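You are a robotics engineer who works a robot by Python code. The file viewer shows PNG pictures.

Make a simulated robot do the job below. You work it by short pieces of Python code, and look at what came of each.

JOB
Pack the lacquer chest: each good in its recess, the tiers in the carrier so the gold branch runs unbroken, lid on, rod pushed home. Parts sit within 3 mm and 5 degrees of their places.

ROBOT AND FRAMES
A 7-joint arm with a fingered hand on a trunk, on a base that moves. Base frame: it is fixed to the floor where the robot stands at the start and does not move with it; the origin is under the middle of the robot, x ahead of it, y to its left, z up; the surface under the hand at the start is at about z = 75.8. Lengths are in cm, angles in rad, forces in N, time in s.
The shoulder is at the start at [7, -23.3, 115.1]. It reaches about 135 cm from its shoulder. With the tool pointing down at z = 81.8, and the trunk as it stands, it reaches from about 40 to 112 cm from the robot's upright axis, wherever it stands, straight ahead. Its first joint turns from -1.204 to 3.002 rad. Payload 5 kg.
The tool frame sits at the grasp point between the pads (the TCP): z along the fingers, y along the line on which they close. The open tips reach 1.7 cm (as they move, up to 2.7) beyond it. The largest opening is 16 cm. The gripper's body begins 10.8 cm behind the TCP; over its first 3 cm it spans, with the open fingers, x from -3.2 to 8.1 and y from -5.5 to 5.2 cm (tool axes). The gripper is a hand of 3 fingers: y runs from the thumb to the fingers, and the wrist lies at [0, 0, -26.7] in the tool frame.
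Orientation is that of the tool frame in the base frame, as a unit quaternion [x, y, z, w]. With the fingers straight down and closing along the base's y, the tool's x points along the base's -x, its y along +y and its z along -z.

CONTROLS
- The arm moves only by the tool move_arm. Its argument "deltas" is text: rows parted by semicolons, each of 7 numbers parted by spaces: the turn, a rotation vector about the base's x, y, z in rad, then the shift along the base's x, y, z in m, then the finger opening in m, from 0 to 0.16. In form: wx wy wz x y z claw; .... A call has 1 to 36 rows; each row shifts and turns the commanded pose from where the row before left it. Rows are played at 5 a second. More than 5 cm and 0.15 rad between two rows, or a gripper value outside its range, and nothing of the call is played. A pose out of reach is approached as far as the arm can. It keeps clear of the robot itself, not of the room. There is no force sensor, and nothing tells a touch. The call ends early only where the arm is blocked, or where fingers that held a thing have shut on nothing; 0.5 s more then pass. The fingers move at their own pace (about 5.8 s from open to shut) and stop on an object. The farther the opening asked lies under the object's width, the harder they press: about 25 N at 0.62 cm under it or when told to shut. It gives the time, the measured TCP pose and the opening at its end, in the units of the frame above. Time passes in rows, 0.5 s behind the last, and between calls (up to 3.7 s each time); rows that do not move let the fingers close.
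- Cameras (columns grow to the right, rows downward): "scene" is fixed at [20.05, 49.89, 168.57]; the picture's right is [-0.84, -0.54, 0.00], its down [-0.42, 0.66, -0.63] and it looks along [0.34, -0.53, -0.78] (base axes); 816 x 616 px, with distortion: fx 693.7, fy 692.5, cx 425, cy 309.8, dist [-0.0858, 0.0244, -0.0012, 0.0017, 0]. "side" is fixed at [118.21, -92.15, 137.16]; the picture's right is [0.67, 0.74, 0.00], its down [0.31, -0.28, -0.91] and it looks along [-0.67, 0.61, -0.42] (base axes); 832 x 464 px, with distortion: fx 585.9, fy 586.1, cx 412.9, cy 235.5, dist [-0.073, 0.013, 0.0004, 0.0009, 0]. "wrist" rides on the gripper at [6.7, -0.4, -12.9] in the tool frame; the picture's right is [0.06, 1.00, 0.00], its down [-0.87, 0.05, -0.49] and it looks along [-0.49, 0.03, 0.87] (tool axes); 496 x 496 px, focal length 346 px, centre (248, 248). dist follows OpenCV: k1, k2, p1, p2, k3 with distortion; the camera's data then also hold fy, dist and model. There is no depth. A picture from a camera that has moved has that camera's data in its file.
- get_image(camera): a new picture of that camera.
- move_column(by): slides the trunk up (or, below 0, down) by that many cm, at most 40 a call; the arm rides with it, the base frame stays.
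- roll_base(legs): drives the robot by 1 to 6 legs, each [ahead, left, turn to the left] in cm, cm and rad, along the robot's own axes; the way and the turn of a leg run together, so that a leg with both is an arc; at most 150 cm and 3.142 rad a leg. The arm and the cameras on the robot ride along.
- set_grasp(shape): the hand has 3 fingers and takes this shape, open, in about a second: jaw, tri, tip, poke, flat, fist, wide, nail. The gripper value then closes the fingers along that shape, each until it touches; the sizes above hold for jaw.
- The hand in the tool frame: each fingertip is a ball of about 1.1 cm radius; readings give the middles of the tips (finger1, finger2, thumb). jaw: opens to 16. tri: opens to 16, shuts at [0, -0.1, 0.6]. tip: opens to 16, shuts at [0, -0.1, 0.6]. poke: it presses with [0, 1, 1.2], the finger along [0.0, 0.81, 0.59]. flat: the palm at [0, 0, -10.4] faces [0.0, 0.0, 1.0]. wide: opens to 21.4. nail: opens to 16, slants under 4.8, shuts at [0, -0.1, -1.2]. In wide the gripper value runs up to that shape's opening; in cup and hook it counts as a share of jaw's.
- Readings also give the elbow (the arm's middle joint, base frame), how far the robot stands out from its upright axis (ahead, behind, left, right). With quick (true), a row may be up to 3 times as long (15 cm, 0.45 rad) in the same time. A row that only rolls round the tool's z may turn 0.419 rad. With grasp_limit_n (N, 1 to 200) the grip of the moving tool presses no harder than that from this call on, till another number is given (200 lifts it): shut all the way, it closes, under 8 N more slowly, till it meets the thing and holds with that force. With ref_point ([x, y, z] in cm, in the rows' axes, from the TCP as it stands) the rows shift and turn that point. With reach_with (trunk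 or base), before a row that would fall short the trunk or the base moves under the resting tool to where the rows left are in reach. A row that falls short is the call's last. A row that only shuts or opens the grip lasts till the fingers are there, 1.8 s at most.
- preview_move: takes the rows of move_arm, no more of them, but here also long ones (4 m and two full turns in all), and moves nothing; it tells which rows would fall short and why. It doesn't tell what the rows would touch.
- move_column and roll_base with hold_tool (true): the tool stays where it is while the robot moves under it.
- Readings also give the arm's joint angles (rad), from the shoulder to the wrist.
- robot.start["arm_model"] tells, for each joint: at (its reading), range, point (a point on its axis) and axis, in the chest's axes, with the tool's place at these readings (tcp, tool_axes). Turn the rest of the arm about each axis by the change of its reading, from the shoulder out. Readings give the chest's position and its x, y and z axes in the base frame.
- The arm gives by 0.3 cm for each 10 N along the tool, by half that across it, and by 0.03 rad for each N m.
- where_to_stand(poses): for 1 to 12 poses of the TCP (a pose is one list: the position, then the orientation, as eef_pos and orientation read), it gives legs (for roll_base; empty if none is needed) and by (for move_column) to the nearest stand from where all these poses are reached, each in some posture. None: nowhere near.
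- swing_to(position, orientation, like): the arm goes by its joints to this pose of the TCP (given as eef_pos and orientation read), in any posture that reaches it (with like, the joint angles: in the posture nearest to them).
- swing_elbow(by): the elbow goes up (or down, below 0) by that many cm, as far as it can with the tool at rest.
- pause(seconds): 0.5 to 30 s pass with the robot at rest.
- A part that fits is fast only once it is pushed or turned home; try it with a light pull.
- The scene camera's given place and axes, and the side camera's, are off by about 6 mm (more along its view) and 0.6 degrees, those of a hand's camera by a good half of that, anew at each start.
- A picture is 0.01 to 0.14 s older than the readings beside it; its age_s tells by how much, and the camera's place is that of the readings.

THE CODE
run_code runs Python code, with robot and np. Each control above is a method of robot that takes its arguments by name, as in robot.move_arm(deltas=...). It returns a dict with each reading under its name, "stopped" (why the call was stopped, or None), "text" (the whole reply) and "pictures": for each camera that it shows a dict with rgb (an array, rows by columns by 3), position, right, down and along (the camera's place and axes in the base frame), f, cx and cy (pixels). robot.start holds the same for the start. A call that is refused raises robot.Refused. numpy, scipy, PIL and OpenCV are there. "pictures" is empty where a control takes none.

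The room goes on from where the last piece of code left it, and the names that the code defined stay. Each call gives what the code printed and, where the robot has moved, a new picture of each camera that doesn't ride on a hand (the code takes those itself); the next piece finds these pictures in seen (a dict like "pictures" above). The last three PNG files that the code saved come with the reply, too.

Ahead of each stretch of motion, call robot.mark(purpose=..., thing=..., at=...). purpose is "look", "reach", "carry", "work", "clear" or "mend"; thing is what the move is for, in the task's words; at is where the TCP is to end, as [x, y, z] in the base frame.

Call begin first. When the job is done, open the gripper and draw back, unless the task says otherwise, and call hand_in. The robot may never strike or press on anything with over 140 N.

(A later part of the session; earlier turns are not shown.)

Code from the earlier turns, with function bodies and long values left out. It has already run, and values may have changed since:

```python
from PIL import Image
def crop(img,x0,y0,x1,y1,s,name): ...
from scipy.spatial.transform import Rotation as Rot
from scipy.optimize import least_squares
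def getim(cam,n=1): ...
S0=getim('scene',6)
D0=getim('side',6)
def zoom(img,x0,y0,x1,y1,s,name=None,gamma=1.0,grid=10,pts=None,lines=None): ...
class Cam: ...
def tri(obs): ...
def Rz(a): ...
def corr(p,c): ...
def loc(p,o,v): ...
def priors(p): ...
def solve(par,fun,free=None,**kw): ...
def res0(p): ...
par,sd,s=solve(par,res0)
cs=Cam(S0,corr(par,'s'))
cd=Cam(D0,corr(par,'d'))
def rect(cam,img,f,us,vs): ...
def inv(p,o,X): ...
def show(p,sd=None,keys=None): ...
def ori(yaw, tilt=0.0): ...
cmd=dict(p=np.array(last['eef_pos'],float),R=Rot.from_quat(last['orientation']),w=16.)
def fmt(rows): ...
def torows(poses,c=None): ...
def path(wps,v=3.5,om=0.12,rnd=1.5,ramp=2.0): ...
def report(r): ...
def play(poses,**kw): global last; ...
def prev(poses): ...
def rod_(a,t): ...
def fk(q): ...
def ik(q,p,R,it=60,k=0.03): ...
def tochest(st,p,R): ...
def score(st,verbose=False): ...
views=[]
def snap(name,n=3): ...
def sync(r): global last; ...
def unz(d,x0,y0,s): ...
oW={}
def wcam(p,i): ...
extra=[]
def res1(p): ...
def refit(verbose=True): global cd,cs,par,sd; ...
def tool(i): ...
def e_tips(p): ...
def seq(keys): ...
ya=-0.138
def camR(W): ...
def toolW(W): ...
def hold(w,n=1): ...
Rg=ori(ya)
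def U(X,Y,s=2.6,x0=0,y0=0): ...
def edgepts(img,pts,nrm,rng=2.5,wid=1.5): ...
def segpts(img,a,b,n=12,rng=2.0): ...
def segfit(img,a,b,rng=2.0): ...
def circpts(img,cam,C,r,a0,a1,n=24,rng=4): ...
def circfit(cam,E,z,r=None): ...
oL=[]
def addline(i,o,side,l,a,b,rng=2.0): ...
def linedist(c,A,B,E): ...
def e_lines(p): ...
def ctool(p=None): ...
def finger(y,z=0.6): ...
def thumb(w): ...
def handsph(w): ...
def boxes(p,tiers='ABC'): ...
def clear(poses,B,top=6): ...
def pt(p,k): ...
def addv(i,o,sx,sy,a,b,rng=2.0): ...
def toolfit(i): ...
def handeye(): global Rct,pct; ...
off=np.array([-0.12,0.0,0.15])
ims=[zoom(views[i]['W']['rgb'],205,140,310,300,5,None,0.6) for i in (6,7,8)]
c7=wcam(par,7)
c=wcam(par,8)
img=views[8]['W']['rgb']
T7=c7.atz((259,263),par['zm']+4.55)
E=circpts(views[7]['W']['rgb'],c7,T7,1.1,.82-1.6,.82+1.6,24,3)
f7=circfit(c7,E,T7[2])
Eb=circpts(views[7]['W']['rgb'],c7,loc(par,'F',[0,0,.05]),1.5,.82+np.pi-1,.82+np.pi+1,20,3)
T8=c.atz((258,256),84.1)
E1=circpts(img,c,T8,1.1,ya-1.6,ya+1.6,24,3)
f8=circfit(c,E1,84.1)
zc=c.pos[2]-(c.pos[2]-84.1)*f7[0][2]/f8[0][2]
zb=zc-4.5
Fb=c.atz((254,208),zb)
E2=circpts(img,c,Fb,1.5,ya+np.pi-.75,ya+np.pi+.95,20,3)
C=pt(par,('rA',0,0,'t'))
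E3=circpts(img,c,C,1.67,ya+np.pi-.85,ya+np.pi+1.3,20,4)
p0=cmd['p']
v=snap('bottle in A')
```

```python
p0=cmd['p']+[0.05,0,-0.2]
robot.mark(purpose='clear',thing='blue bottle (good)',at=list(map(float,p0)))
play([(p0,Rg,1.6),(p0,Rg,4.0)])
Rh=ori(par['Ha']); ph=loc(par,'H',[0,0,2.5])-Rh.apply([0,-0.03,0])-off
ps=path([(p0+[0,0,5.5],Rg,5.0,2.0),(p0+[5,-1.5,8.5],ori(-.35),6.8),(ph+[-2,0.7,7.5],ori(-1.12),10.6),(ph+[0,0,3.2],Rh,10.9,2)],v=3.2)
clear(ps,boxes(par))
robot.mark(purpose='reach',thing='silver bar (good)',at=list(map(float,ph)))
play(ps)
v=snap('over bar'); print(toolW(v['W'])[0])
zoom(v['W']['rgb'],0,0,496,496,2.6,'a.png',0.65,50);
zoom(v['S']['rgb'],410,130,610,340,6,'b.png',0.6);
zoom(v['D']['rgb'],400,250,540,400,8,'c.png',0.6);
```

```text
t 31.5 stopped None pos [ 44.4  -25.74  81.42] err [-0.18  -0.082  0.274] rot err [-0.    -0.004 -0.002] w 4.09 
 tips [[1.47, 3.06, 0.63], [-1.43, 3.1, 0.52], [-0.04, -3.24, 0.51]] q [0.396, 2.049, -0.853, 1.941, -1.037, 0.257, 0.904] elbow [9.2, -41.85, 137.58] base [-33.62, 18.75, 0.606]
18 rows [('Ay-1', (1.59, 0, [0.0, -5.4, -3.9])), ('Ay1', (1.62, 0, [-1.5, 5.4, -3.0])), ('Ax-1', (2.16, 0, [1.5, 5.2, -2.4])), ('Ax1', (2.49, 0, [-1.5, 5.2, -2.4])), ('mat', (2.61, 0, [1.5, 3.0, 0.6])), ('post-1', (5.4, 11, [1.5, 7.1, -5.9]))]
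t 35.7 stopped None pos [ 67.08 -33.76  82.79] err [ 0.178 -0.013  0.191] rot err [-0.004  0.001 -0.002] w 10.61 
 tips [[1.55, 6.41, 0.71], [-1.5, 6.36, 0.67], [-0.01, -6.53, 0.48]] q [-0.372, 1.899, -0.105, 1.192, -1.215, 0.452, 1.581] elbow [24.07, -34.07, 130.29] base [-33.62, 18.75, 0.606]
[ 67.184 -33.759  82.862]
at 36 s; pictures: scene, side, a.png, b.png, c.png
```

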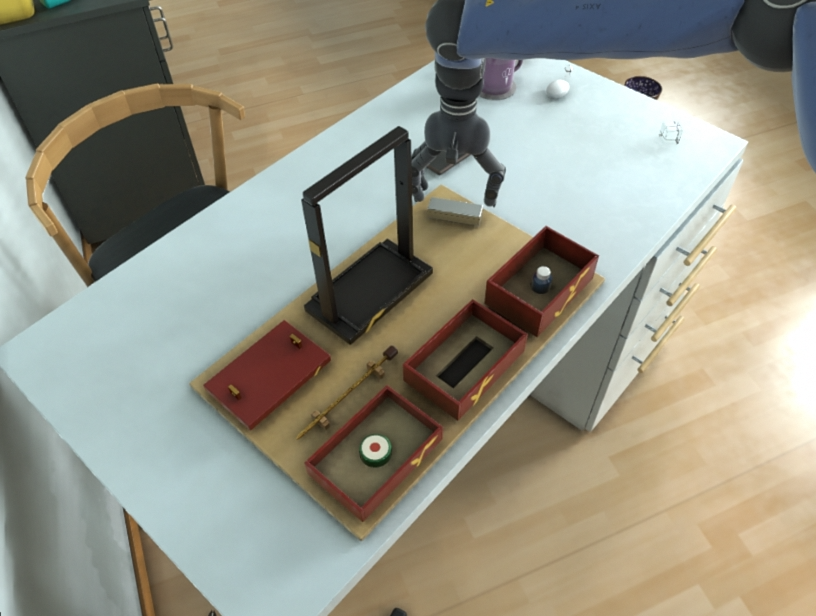

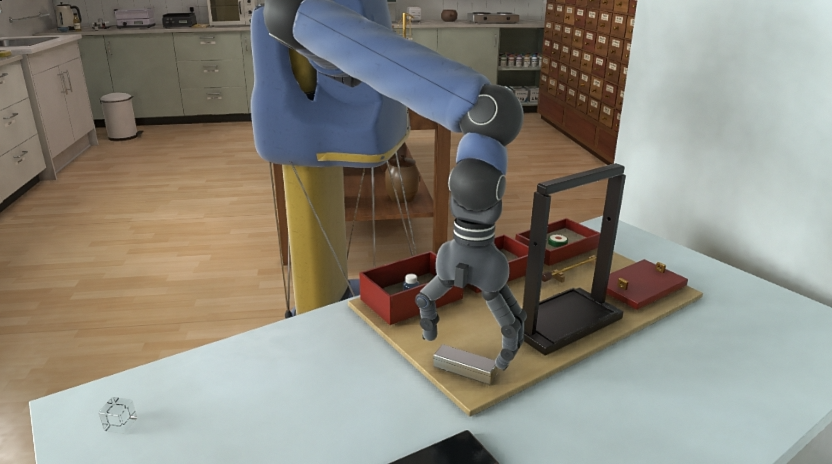

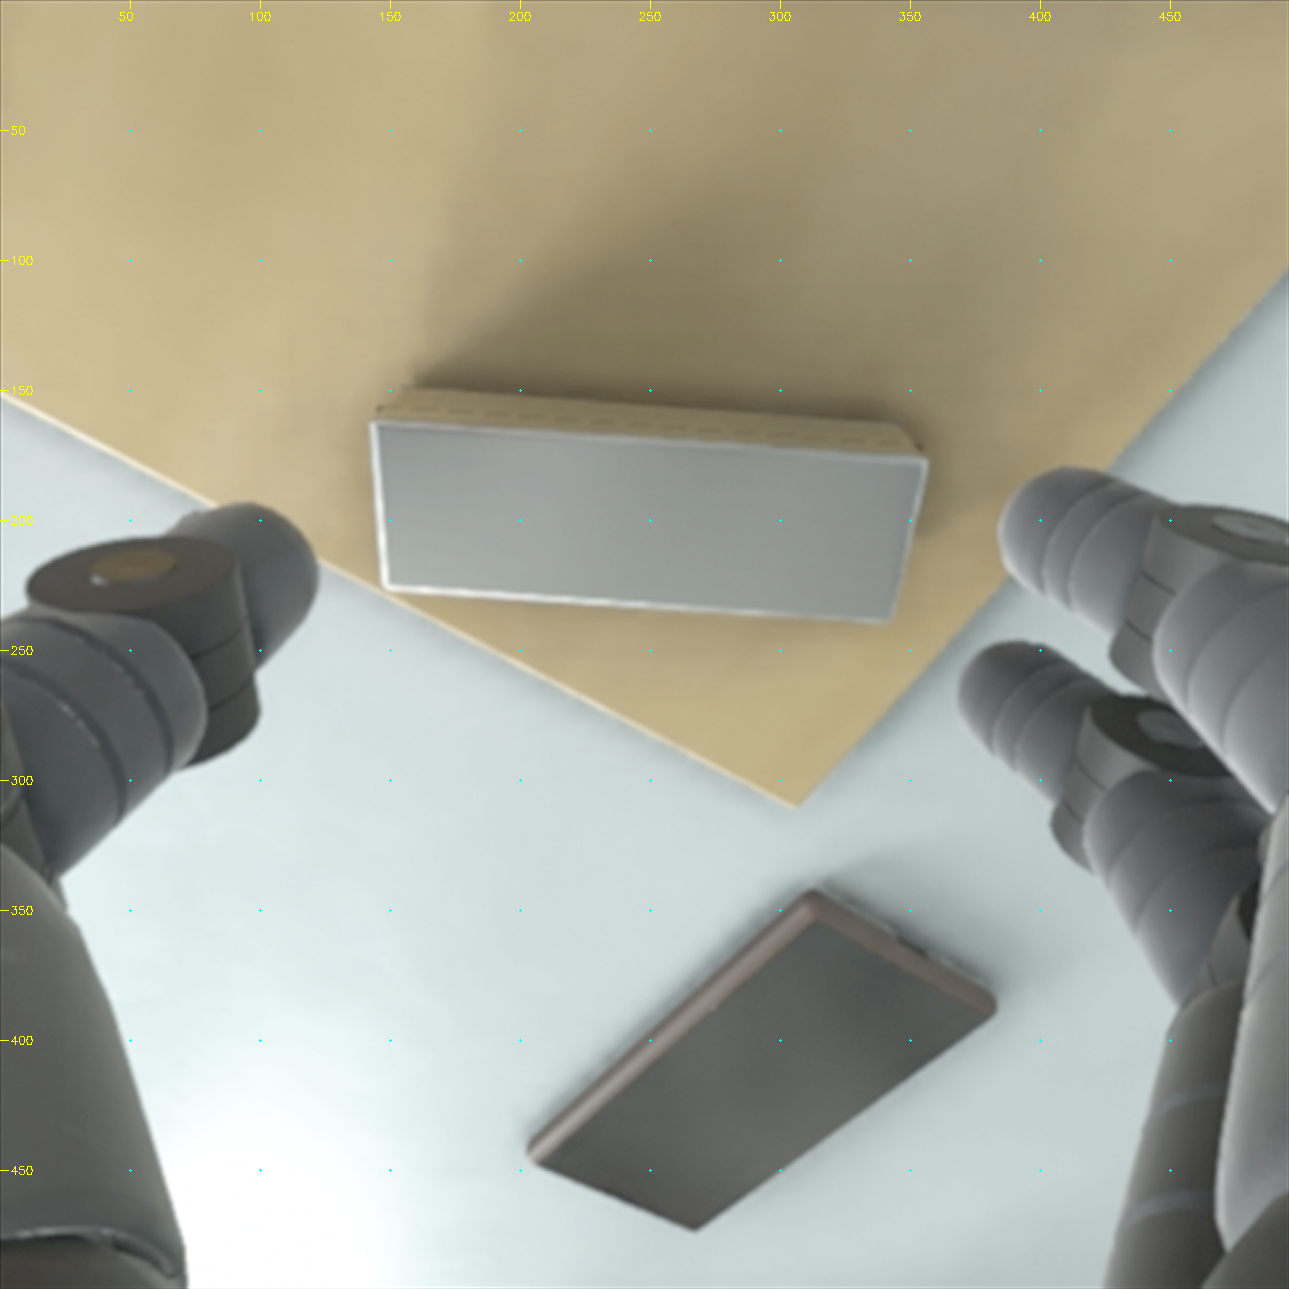

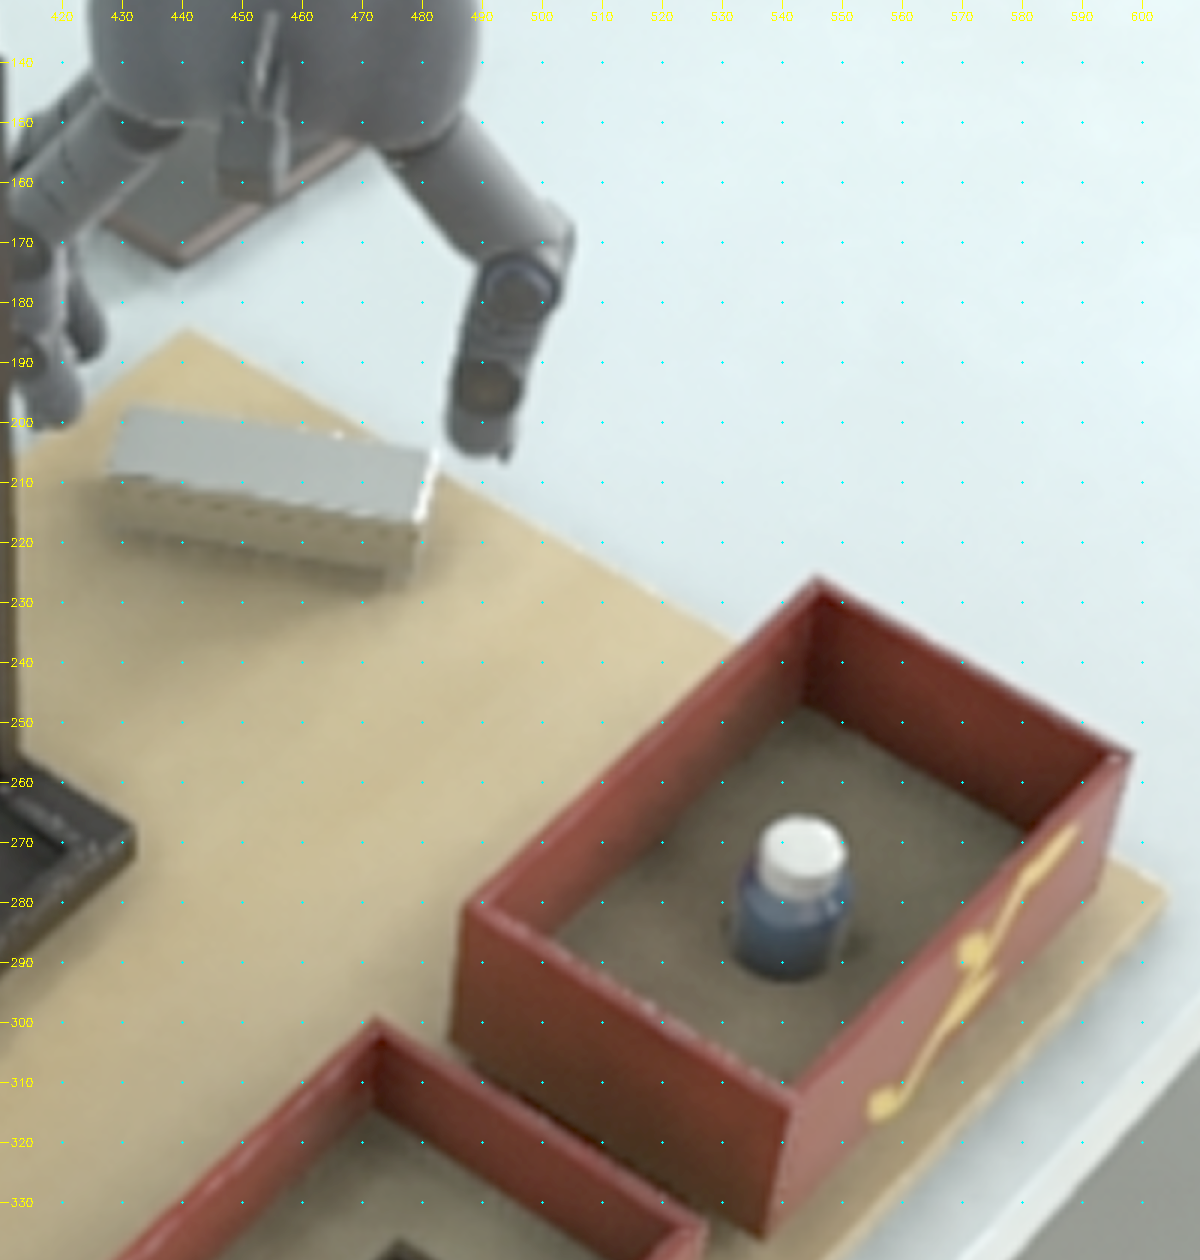

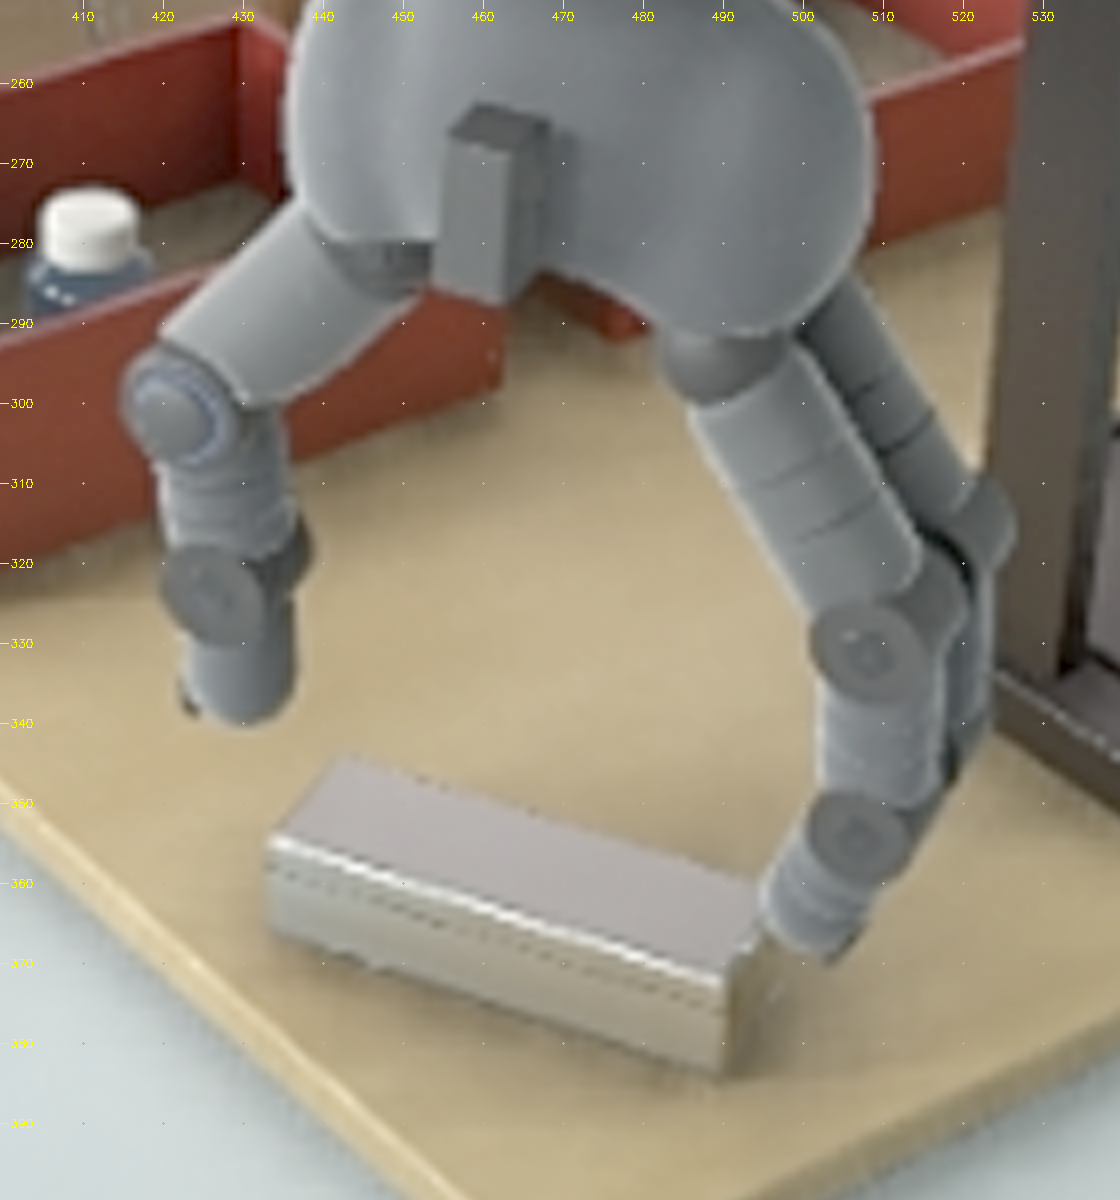

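```python
i=10
oW[i]=unz({('H',-1,-1,'t'):(369,420),('H',-1,1,'t'):(929,458),('H',1,1,'t'):(893,623),('H',1,-1,'t'):(383,590),('M',1,-1,'t'):(798,808)},0,0,2.6)
addline(i,'H','+x','t',(410,592),(880,622),1.5); addline(i,'H','+y','t',(926,472),(896,610),1.5)
def refit(verbose=False,only=None):
    global par,sd,cs,cd
    for i in oW:
        for j in range(6): par.setdefault(f'v{i}_{j}',0.)
    par,sd_,s=solve(par,res1,free=only,loss='soft_l1',f_scale=2); sd.update(sd_)
    cs=Cam(S0,corr(par,'s')); cd=Cam(D0,corr(par,'d'))
    print('rms',np.sqrt(np.mean(s.fun**2)))
    if verbose: show(par,sd,[k for k in par if k[0]!='v'])
    i=max(oW); o=oW[i]; c=wcam(par,i); print(i,np.array([par[f'v{i}_{j}'] for j in range(6)])*[1,1,1,1e3,1e3,1e3],[(k,np.round(c.proj(pt(par,k))-v,1)) for k,v in o.items()],[(o[1],np.round(linedist(c,pt(par,o[1]),pt(par,o[2]),o[3]),1)) for o in oL if o[0]==i])
def res1(p):
    r=res0(p)
    for i,o in oW.items():
        c=wcam(p,i)
        for k,v in o.items(): r+=list((c.proj(pt(p,k))-v)/0.6)
        r+=list(np.array([p[f'v{i}_{j}'] for j in range(6)])/np.array([.07,.07,.07,.0012,.0012,.0012]))
    for e in extra: r+=list(e(p))
    return r
handeye(); refit(True)
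P,R=toolfit(i); print(P-cmd['p'],(R*cmd['R'].inv()).as_rotvec(),'bar top in tool',R.inv().apply(loc(par,'H',[0,0,par['Hh']])-P))
ct=ctool()
for nm,u,x in [('th dist',(133,573),1.15),('th edge',(27,585),1.15),('th edge',(238,562),1.15),('f2 dist',(1170,735),-.42),('f2 edge',(1087,712),-.42),('f1 dist',(1257,536),2.58),('f1 edge',(1158,515),2.58)]:
    print(nm,ct.atplane(U(*u),[x,0,0],[1,0,0]))
for u,x in [((421.5,300.5),-1.6),((426,324.3),-1.15),((508,331),-2.7),((506.7,354.2),-2.6)]: print(R.inv().apply(cd.atplane(u,P+R.apply([x,0,0]),R.apply([1,0,0]))-P))
print('bottle top',inv(par,'A',tri([(cs,(543.3,270.7)),(cd,(410.8,275.7))])[0]))
# fingertip centres from silhouettes
for nm,S_,r,g in [('f1',[(998,532),(1006,500),(1030,476),(1060,467),(1005,562),(1020,582)],1.05,[1.5,6.4,.65]),('f2',[(958,693),(966,665),(988,647),(1015,641),(966,722)],1.05,[-1.5,6.4,.65]),('th',[(319,572),(310,538),(285,513),(250,502),(312,605),(295,632)],1.15,[0,-6.5,.5])]:
    print(nm,[round(np.linalg.norm(np.cross(ct.ray(U(*u)),np.array(g)-ct.pos)),2) for u in S_])
```

```text
[  6.701  -0.538 -12.921] [0.079 0.071 0.089]
rms 0.9751908357489468
zm=77.059(0.079), tm=1.313(0.086), W=10.873(0.016), Ln=16.854(0.022), foot=0.413(0.031), hA=5.990(0.032), hB=4.531(0.044), hC=3.518(0.027), hL=1.331(0.025), Ax=44.799(0.045), Ay=-25.630(0.046), Aa=-0.140(0.001), Bx=47.629(0.046), By=-5.342(0.051), Ba=-0.140(0.002), Cx=50.240(0.054), Cy=15.222(0.059), Ca=-0.141(0.002), Lx=72.566(0.056), Ly=13.014(0.063), La=-0.141(0.002), Mx=59.436(0.046), My=-7.010(0.049), Ma=-0.139(0.001), MW=37.709(0.057), ML=61.684(0.071), Kx=69.392(0.043), Ky=-9.890(0.047), Ka=-0.140(0.002), KW=10.790(0.029), KL=20.577(0.038), Kh=1.475(0.027), TW=1.918(0.042), TL=19.298(0.047), Th=28.802(0.046), Gx=56.576(0.057), Gy=-30.164(0.053), Gh=2.192(0.066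), Fx=62.832(0.050), Fy=-23.704(0.050), Fh=4.660(0.062), s0=0.471(0.113), s1=-0.240(0.133), s2=-0.288(0.129), s3=-0.011(0.001), s4=-0.004(0.001), s5=-0.007(0.001), d0=-0.121(0.126), d1=0.274(0.103), d2=0.057(0.112), d3=-0.001(0.001), d4=0.002(0.001), d5=-0.004(0.001), w0=-0.052(0.050), w1=0.063(0.053), w2=0.626(0.071), w3=0.010(0.001), w4=-0.005(0.001), w5=-0.004(0.001), Hx=66.802(0.047), Hy=-33.771(0.041), Ha=-1.218(0.002), HW=3.334(0.016), HL=9.922(0.025), Hh=2.429(0.026), rW=3.535(0.052), rL=10.148(0.057), ins=1.573(0.034), wall=0.498(0.005), PW=2.757(0.018), Pi=8.757(0.033), Po=9.719(0.030), Kr=2.061(0.032)
10 [-0.072 -0.036  0.114 -0.187 -0.52  -0.157] [(('H', -1, -1, 't'), array([ 0.4, -0.1])), (('H', -1, 1, 't'), array([ 0.4, -0.1])), (('H', 1, 1, 't'), array([-0.2,  0.1])), (('H', 1, -1, 't'), array([0.5, 0.3])), (('M', 1, -1, 't'), array([-0.7,  1.2]))] [(('H', 1, -1, 't'), array([-0.1,  0.6])), (('H', -1, 1, 't'), array([-0.2, -0.2]))]
[ 0.21  -0.089  0.153] [-0.004  0.001  0.   ] bar top in tool [ 0.18  -0.26   3.264]
th dist [ 1.15  -6.886 -1.916]
th edge [ 1.15  -7.92  -2.426]
th edge [ 1.15  -5.759 -1.393]
f2 dist [-0.42   7.21  -1.884]
f2 edge [-0.42   6.234 -1.396]
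f1 dist [ 2.58   7.279 -1.85 ]
f1 edge [ 2.58   6.303 -1.286]
[-1.6   -7.46  -6.331]
[-1.15  -6.804 -1.843]
[-2.7    7.197 -5.905]
[-2.6    7.307 -1.754]
bottle top [-0.048 -0.091  5.497]
f1 [np.float64(1.17), np.float64(1.22), np.float64(1.2), np.float64(1.11), np.float64(1.12), np.float64(1.08)]
f2 [np.float64(1.12), np.float64(1.14), np.float64(1.09), np.float64(1.02), np.float64(1.06)]
th [np.float64(1.03), np.float64(1.1), np.float64(1.16), np.float64(1.18), np.float64(1.01), np.float64(1.08)]
at 36 s; pictures: none, as the robot has not moved
```

```python
def roll(R,a): return R*Rot.from_rotvec([-a,0,0])   # a>0: finger side up
Rh2=roll(Rh,0.03); print(Rh2.apply([0,6,0]))
tgt=loc(par,'H',[0,0,2.38])-Rh.apply([0,-0.15,0])
ph=cmd['p']+(tgt-P); print(ph-cmd['p'])
play(path([(ph+[0,0,1.6],Rh2,10.9,1.2),(ph,Rh2,10.9,1.2)],rnd=1.2)+[(ph,Rh2,9.0)]*4,grasp_limit_n=10)
v=snap('bar gripped'); print(toolW(v['W'])[0])
zoom(v['W']['rgb'],0,0,496,496,2.6,'a.png',0.65,50);
zoom(v['D']['rgb'],400,270,540,410,8,'c.png',0.6);
```

```text
[5.624 2.083 0.18 ]
[-0.17   0.118 -3.313]
t 39.3 stopped None pos [ 66.72 -33.63  79.6 ] err [-0.012 -0.     0.314] rot err [-0.007  0.001  0.001] w 9.53 
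 tips [[1.47, 5.76, 0.64], [-1.42, 5.7, 0.72], [0.01, -6.06, 0.52]] q [-0.319, 1.847, -0.129, 1.23, -1.183, 0.384, 1.599] elbow [23.61, -35.67, 128.07] base [-33.62, 18.75, 0.606]
[ 66.933 -33.686  79.595]
at 39 s; pictures: scene, side, a.png, c.png
```

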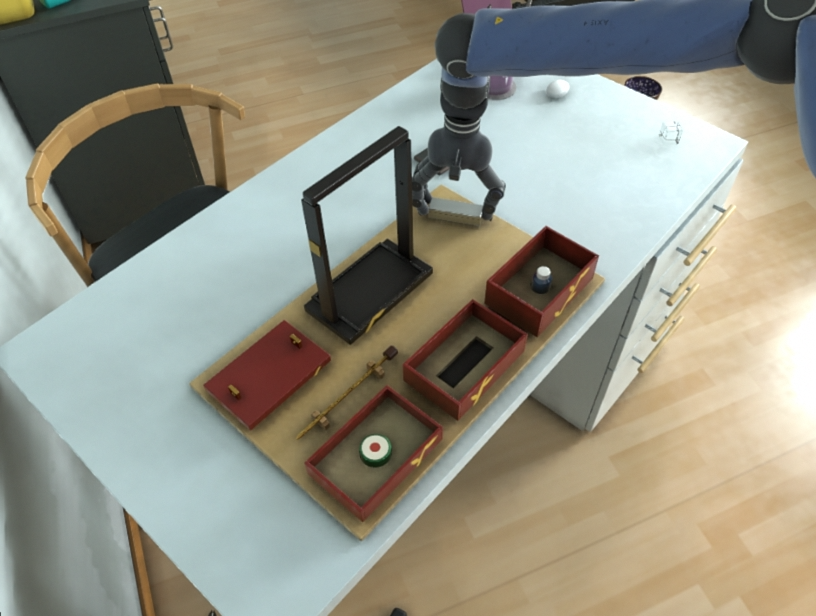

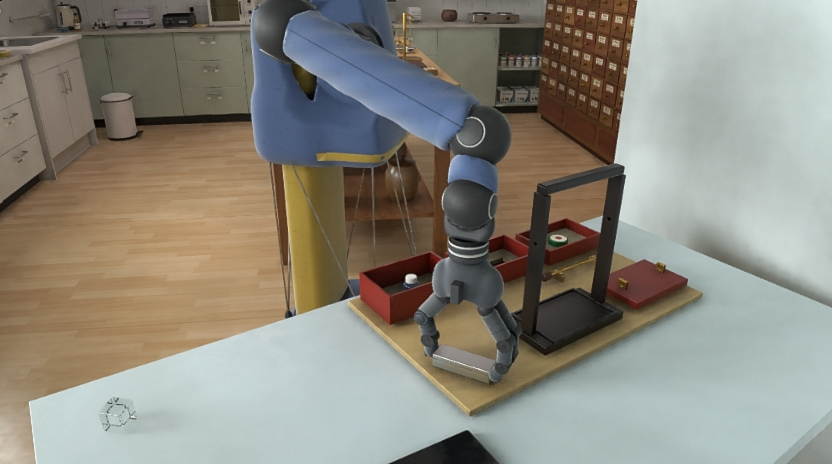

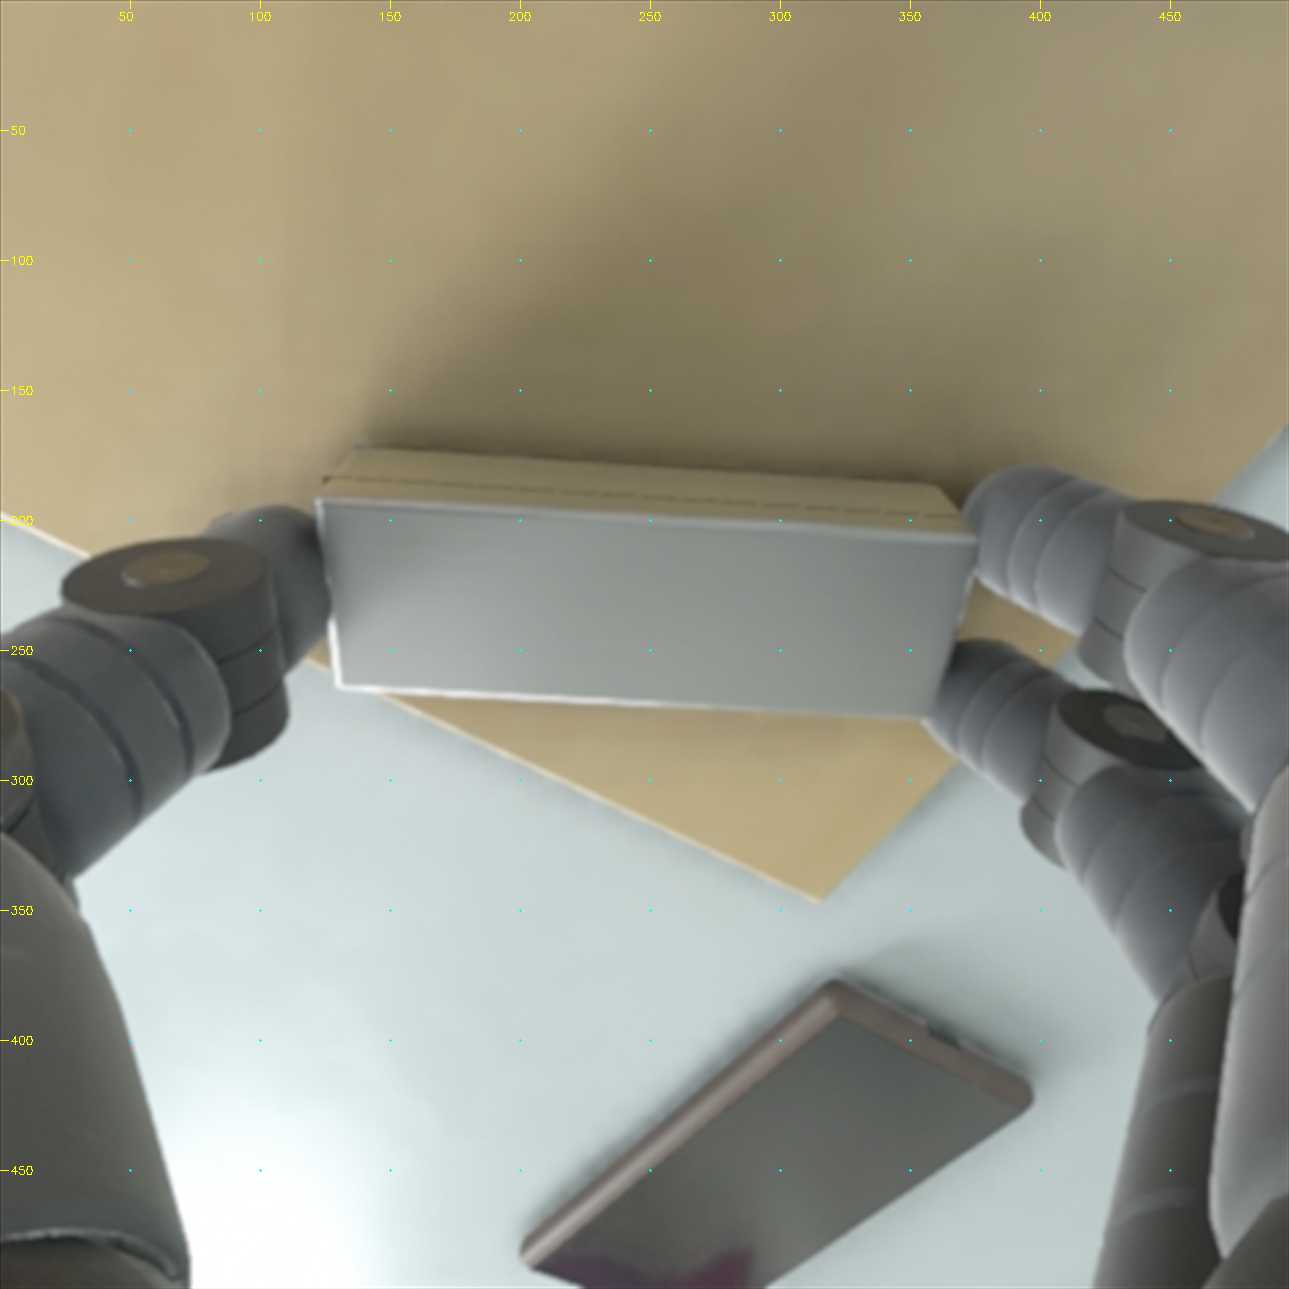

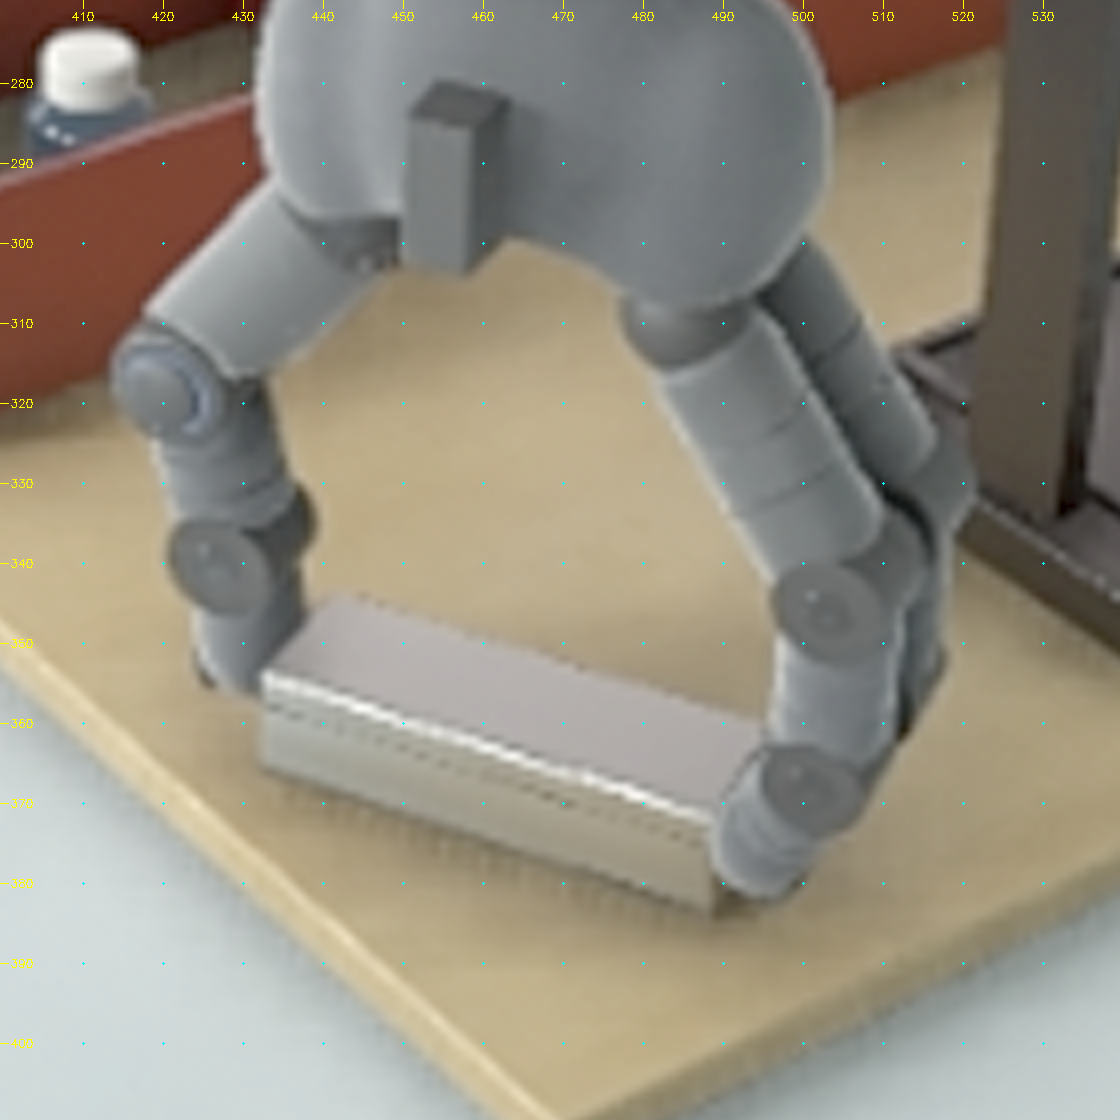

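```python
ya=-0.140; Rg=ori(ya); RB=roll(ori(ya-0.003),0.05); off=np.array([-0.03,-0.03,0.25])
pB=loc(par,'B',[0,0.25,1.57+1.3+2.53])-off
p0=cmd['p']
ps=path([(p0+[0,0,1.2],Rh2,9,.7),(p0+[-1,0,5],Rh2,9,2),(p0+[-9,3,9],roll(ori(-.85),.04),9),(pB+[1,-4,6],RB,9),(pB+[0,0,3.2],RB,9,2),(pB,RB,9,1.1)],v=3.2)
clear(ps,boxes(par))
robot.mark(purpose='carry',thing='silver bar (good)',at=list(map(float,pB-[0,0,1.8])))
play(ps)
v=snap('bar over B'); print(toolW(v['W'])[0])
zoom(v['W']['rgb'],0,0,496,496,2.6,'a.png',0.65,50);
```

```text
23 rows [('mat', (0.46, 0, [0.0, -5.7, 0.5])), ('By1', (0.76, 22, [1.5, 6.1, -0.4])), ('By-1', (0.94, 22, [0.0, -6.3, -1.1])), ('Bx1', (2.34, 22, [-1.5, 5.5, 0.6])), ('Bx-1', (2.42, 21, [1.5, 5.5, 0.6])), ('Ay1', (2.82, 14, [0.0, -5.7, 0.5]))]
t 44.7 stopped None pos [47.65 -5.22 82.18] err [-0.043 -0.156 -0.029] rot err [-0.006 -0.002 -0.001] w 9.52 
 tips [[1.47, 5.76, 0.64], [-1.42, 5.7, 0.72], [0.01, -6.06, 0.52]] q [-0.115, 1.995, -0.216, 2.018, -1.042, 0.243, 1.25] elbow [20.19, -34.96, 136.5] base [-33.62, 18.75, 0.606]
[47.636 -5.103 82.194]
at 45 s; pictures: scene, side, a.png
```

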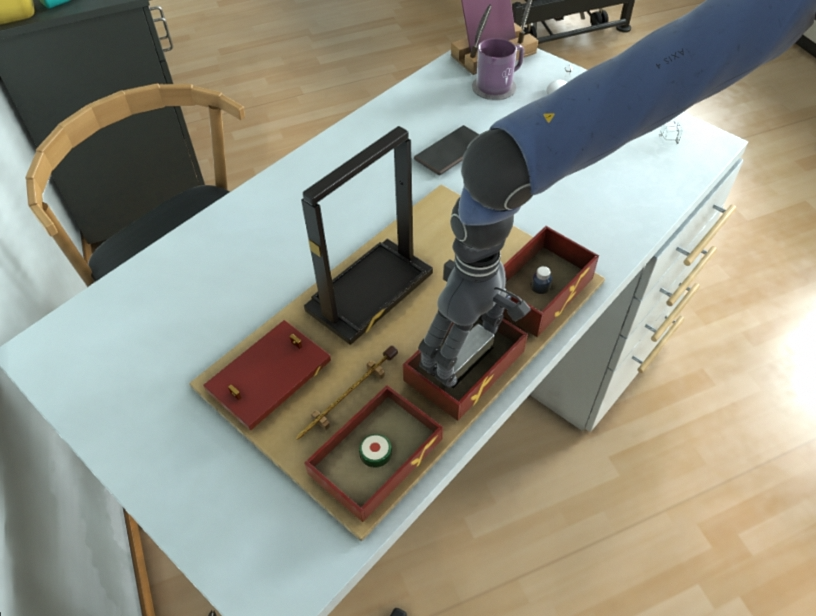

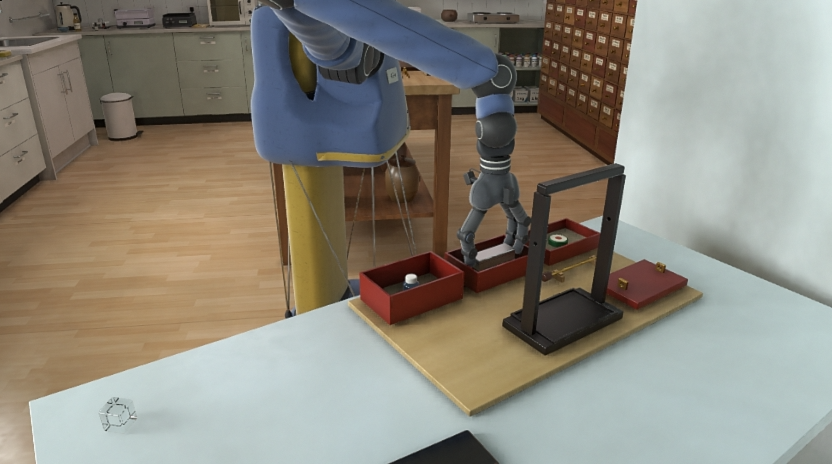

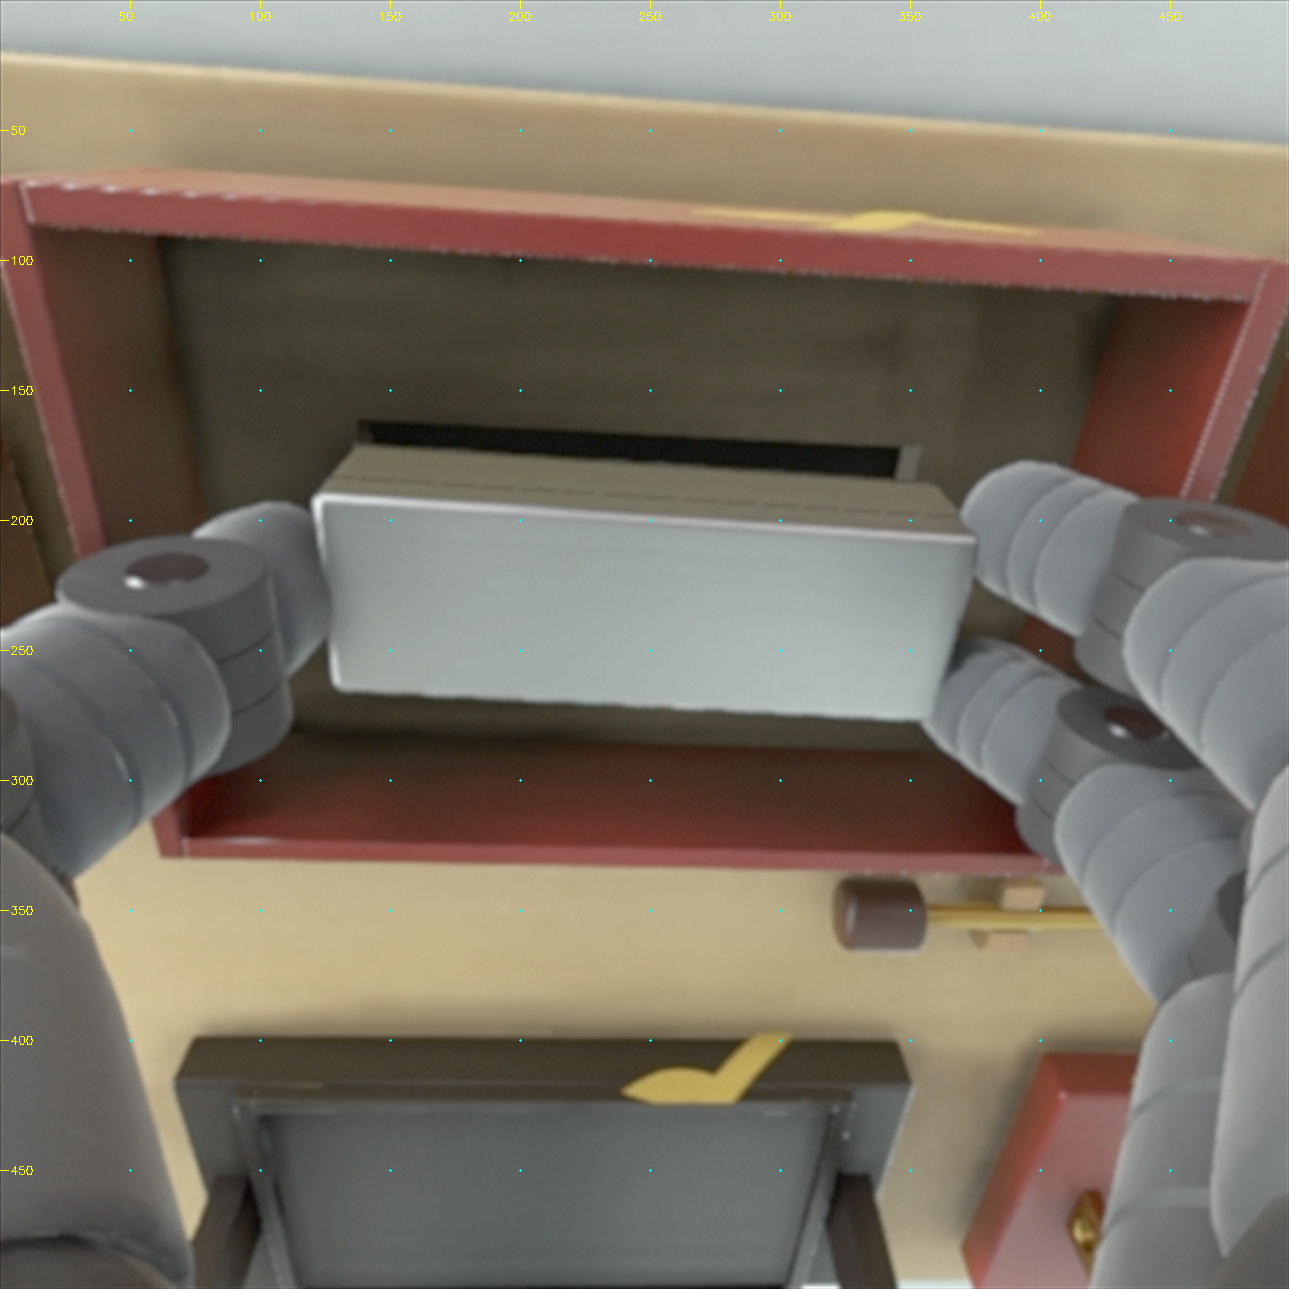

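```python
i=12
oW[i]=unz({('Bi',-1,-1,'t'):(35,225),('Bi',-1,1,'t'):(1250,303),('B',1,-1,'t'):(160,857),('rB',-1,-1,'t'):(357,420),('rB',-1,1,'t'):(922,447),('K',-1,-1,'t'):(175,1083),('K',-1,-1,'b'):(194,1037),('K',-1,1,'t'):(915,1085),('K',-1,1,'b'):(898,1041),('L',-1,-1,'b'):(1043,1052),('L',-1,-1,'t'):(1059,1094),('L',1,-1,'b'):(961,1248)},0,0,2.6)
addline(i,'B','+x','t',(200,858),(960,874)); addline(i,'B','-y','t',(5,280),(76,550)); addline(i,'B','+y','t',(1285,325),(1218,495)); addline(i,'Bi','-x','t',(200,237),(1080,294)); addline(i,'rB','-x','t',(385,421),(890,446))
def sk(i): return [f'v{i}_{j}' for j in range(6)]
refit(True)
P,R=toolfit(i); print(P,P-cmd['p'],(R*cmd['R'].inv()).as_rotvec())
c=wcam(par,i); img=views[i]['W']['rgb']
def posefit(c,o,x0,pts,lines,pri=None,ex=None):
    def T(x,v): return loc(par,o,x[:3]+Rot.from_rotvec(x[3:6]).apply(v))
    def f(x):
        r=[]
        for v,uv in pts: r+=list((c.proj(T(x,v))-uv)/.7)
        for a,b,E in lines: r+=list(linedist(c,T(x,a),T(x,b),E)/.4)
        if pri is not None: r+=list((x-np.array(x0))/np.array(pri))
        if ex:
            for cc,v,uv in ex: r+=list((cc.proj(T(x,v))-uv)/.5)
        return r
    s=least_squares(f,np.array(x0,float),loss='soft_l1',f_scale=2); print('pose',s.x,'sd',np.sqrt(np.diag(np.linalg.inv(s.jac.T@s.jac))),'\nres',np.round(s.fun,1)); return s.x
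a,b,h=par['HW']/2,par['HL']/2,par['Hh']
pts=[([-a,-b,h],U(312,494)),([-a,b,h],U(979,537)),([a,-b,h],U(333,691)),([a,b,h],U(929,722)),([-a,-b,0],U(356,444)),([-a,b,0],U(938,484))]
ln=[([a,-b,h],[a,b,h],segfit(img,U(360,692),U(900,720))),([-a,-b,0],[-a,b,0],segfit(img,U(385,446),U(890,481)))]
x=posefit(c,'B',[0,0,2.6,.02,0,0],pts,ln,[1,1,.1,.01,.01,.1])
```

```text
rms 0.9941021774462462
zm=77.050(0.078), tm=1.318(0.085), W=10.874(0.016), Ln=16.870(0.022), foot=0.400(0.027), hA=6.000(0.032), hB=4.544(0.032), hC=3.529(0.027), hL=1.331(0.024), Ax=44.795(0.045), Ay=-25.628(0.045), Aa=-0.140(0.001), Bx=47.613(0.045), By=-5.341(0.049), Ba=-0.140(0.002), Cx=50.232(0.054), Cy=15.217(0.057), Ca=-0.141(0.002), Lx=72.577(0.055), Ly=13.003(0.061), La=-0.140(0.002), Mx=59.434(0.046), My=-7.008(0.049), Ma=-0.138(0.001), MW=37.717(0.057), ML=61.688(0.070), Kx=69.399(0.042), Ky=-9.873(0.046), Ka=-0.140(0.002), KW=10.794(0.028), KL=20.594(0.034), Kh=1.466(0.023), TW=1.916(0.042), TL=19.302(0.047), Th=28.804(0.044), Gx=56.575(0.057), Gy=-30.163(0.053), Gh=2.188(0.065), Fx=62.833(0.050), Fy=-23.699(0.050), Fh=4.661(0.062), s0=0.481(0.112), s1=-0.240(0.130), s2=-0.298(0.127), s3=-0.011(0.001), s4=-0.004(0.001), s5=-0.007(0.001), d0=-0.084(0.125), d1=0.271(0.102), d2=0.019(0.112), d3=-0.001(0.001), d4=0.002(0.001), d5=-0.004(0.001), w0=-0.049(0.049), w1=0.072(0.053), w2=0.634(0.071), w3=0.010(0.001), w4=-0.006(0.001), w5=-0.004(0.001), Hx=66.806(0.047), Hy=-33.771(0.041), Ha=-1.218(0.002), HW=3.336(0.016), HL=9.926(0.025), Hh=2.427(0.025), rW=3.507(0.026), rL=10.148(0.037), ins=1.577(0.031), wall=0.503(0.005), PW=2.759(0.017), Pi=8.762(0.033), Po=9.724(0.029), Kr=2.053(0.030)
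12 [-0.011  0.054  0.06  -1.188 -0.062  0.375] [(('Bi', -1, -1, 't'), array([-1.4,  0.4])), (('Bi', -1, 1, 't'), array([ 1.5, -0.5])), (('B', 1, -1, 't'), array([-0.7,  0.5])), (('rB', -1, -1, 't'), array([-0.4, -0.3])), (('rB', -1, 1, 't'), array([-0.4,  0.2])), (('K', -1, -1, 't'), array([-1. , -0.1])), (('K', -1, -1, 'b'), array([-0. , -0.4])), (('K', -1, 1, 't'), array([-1.1,  0.2])), (('K', -1, 1, 'b'), array([-0.1, -0.1])), (('L', -1, -1, 'b'), array([ 0.6, -0.1])), (('L', -1, -1, 't'), array([ 2. , -0.5])), (('L', 1, -1, 'b'), array([-0.2,  0.5]))] [(('B', 1, -1, 't'), array([-0.3, -0.3])), (('B', -1, -1, 't'), array([0.7, 0.8])), (('B', -1, 1, 't'), array([-0.2, -0.4])), (('Bi', -1, -1, 't'), array([-0.1, -0.3])), (('rB', -1, -1, 't'), array([0.1, 0. ]))]
[47.726 -5.121 82.176] [ 0.033 -0.056 -0.033] [-0.005 -0.003  0.   ]
pose [ 0.154  0.048  2.561  0.022  0.005 -0.012] sd [0.017 0.014 0.031 0.007 0.007 0.004] 
res [-0.5  0.3  1.7  0.2  0.  -1.   1.1 -0.5 -0.3  0.3 -2.1 -0.4  0.5 -0.1 -0.4 -0.7  0.2  0.  -0.4  0.2  0.5 -0.1]
at 45 s; pictures: none, as the robot has not moved
```

```python
def L3(v): return Rz(ya)@np.array(v,float)
p0=cmd['p']; RB=Rot.from_rotvec([0,0,0.012])*RB
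play(path([(p0+L3([-0.135,-0.04,-0.7]),RB,9,0.3)],rnd=1.0))
v=snap('bar at mouth'); print(toolW(v['W'])[0])
zoom(v['W']['rgb'],0,0,496,496,2.6,'a.png',0.65,50);
```

```text
t 46.0 stopped None pos [47.43 -5.02 81.6 ] err [-0.124  0.065  0.091] rot err [-0.004 -0.    -0.003] w 9.52 
 tips [[1.47, 5.76, 0.64], [-1.42, 5.7, 0.72], [0.01, -6.06, 0.52]] q [-0.117, 1.988, -0.222, 2.021, -1.038, 0.234, 1.241] elbow [20.09, -34.96, 136.59] base [-33.62, 18.75, 0.606]
[47.428 -5.141 81.655]
at 46 s; pictures: scene, side, a.png
```

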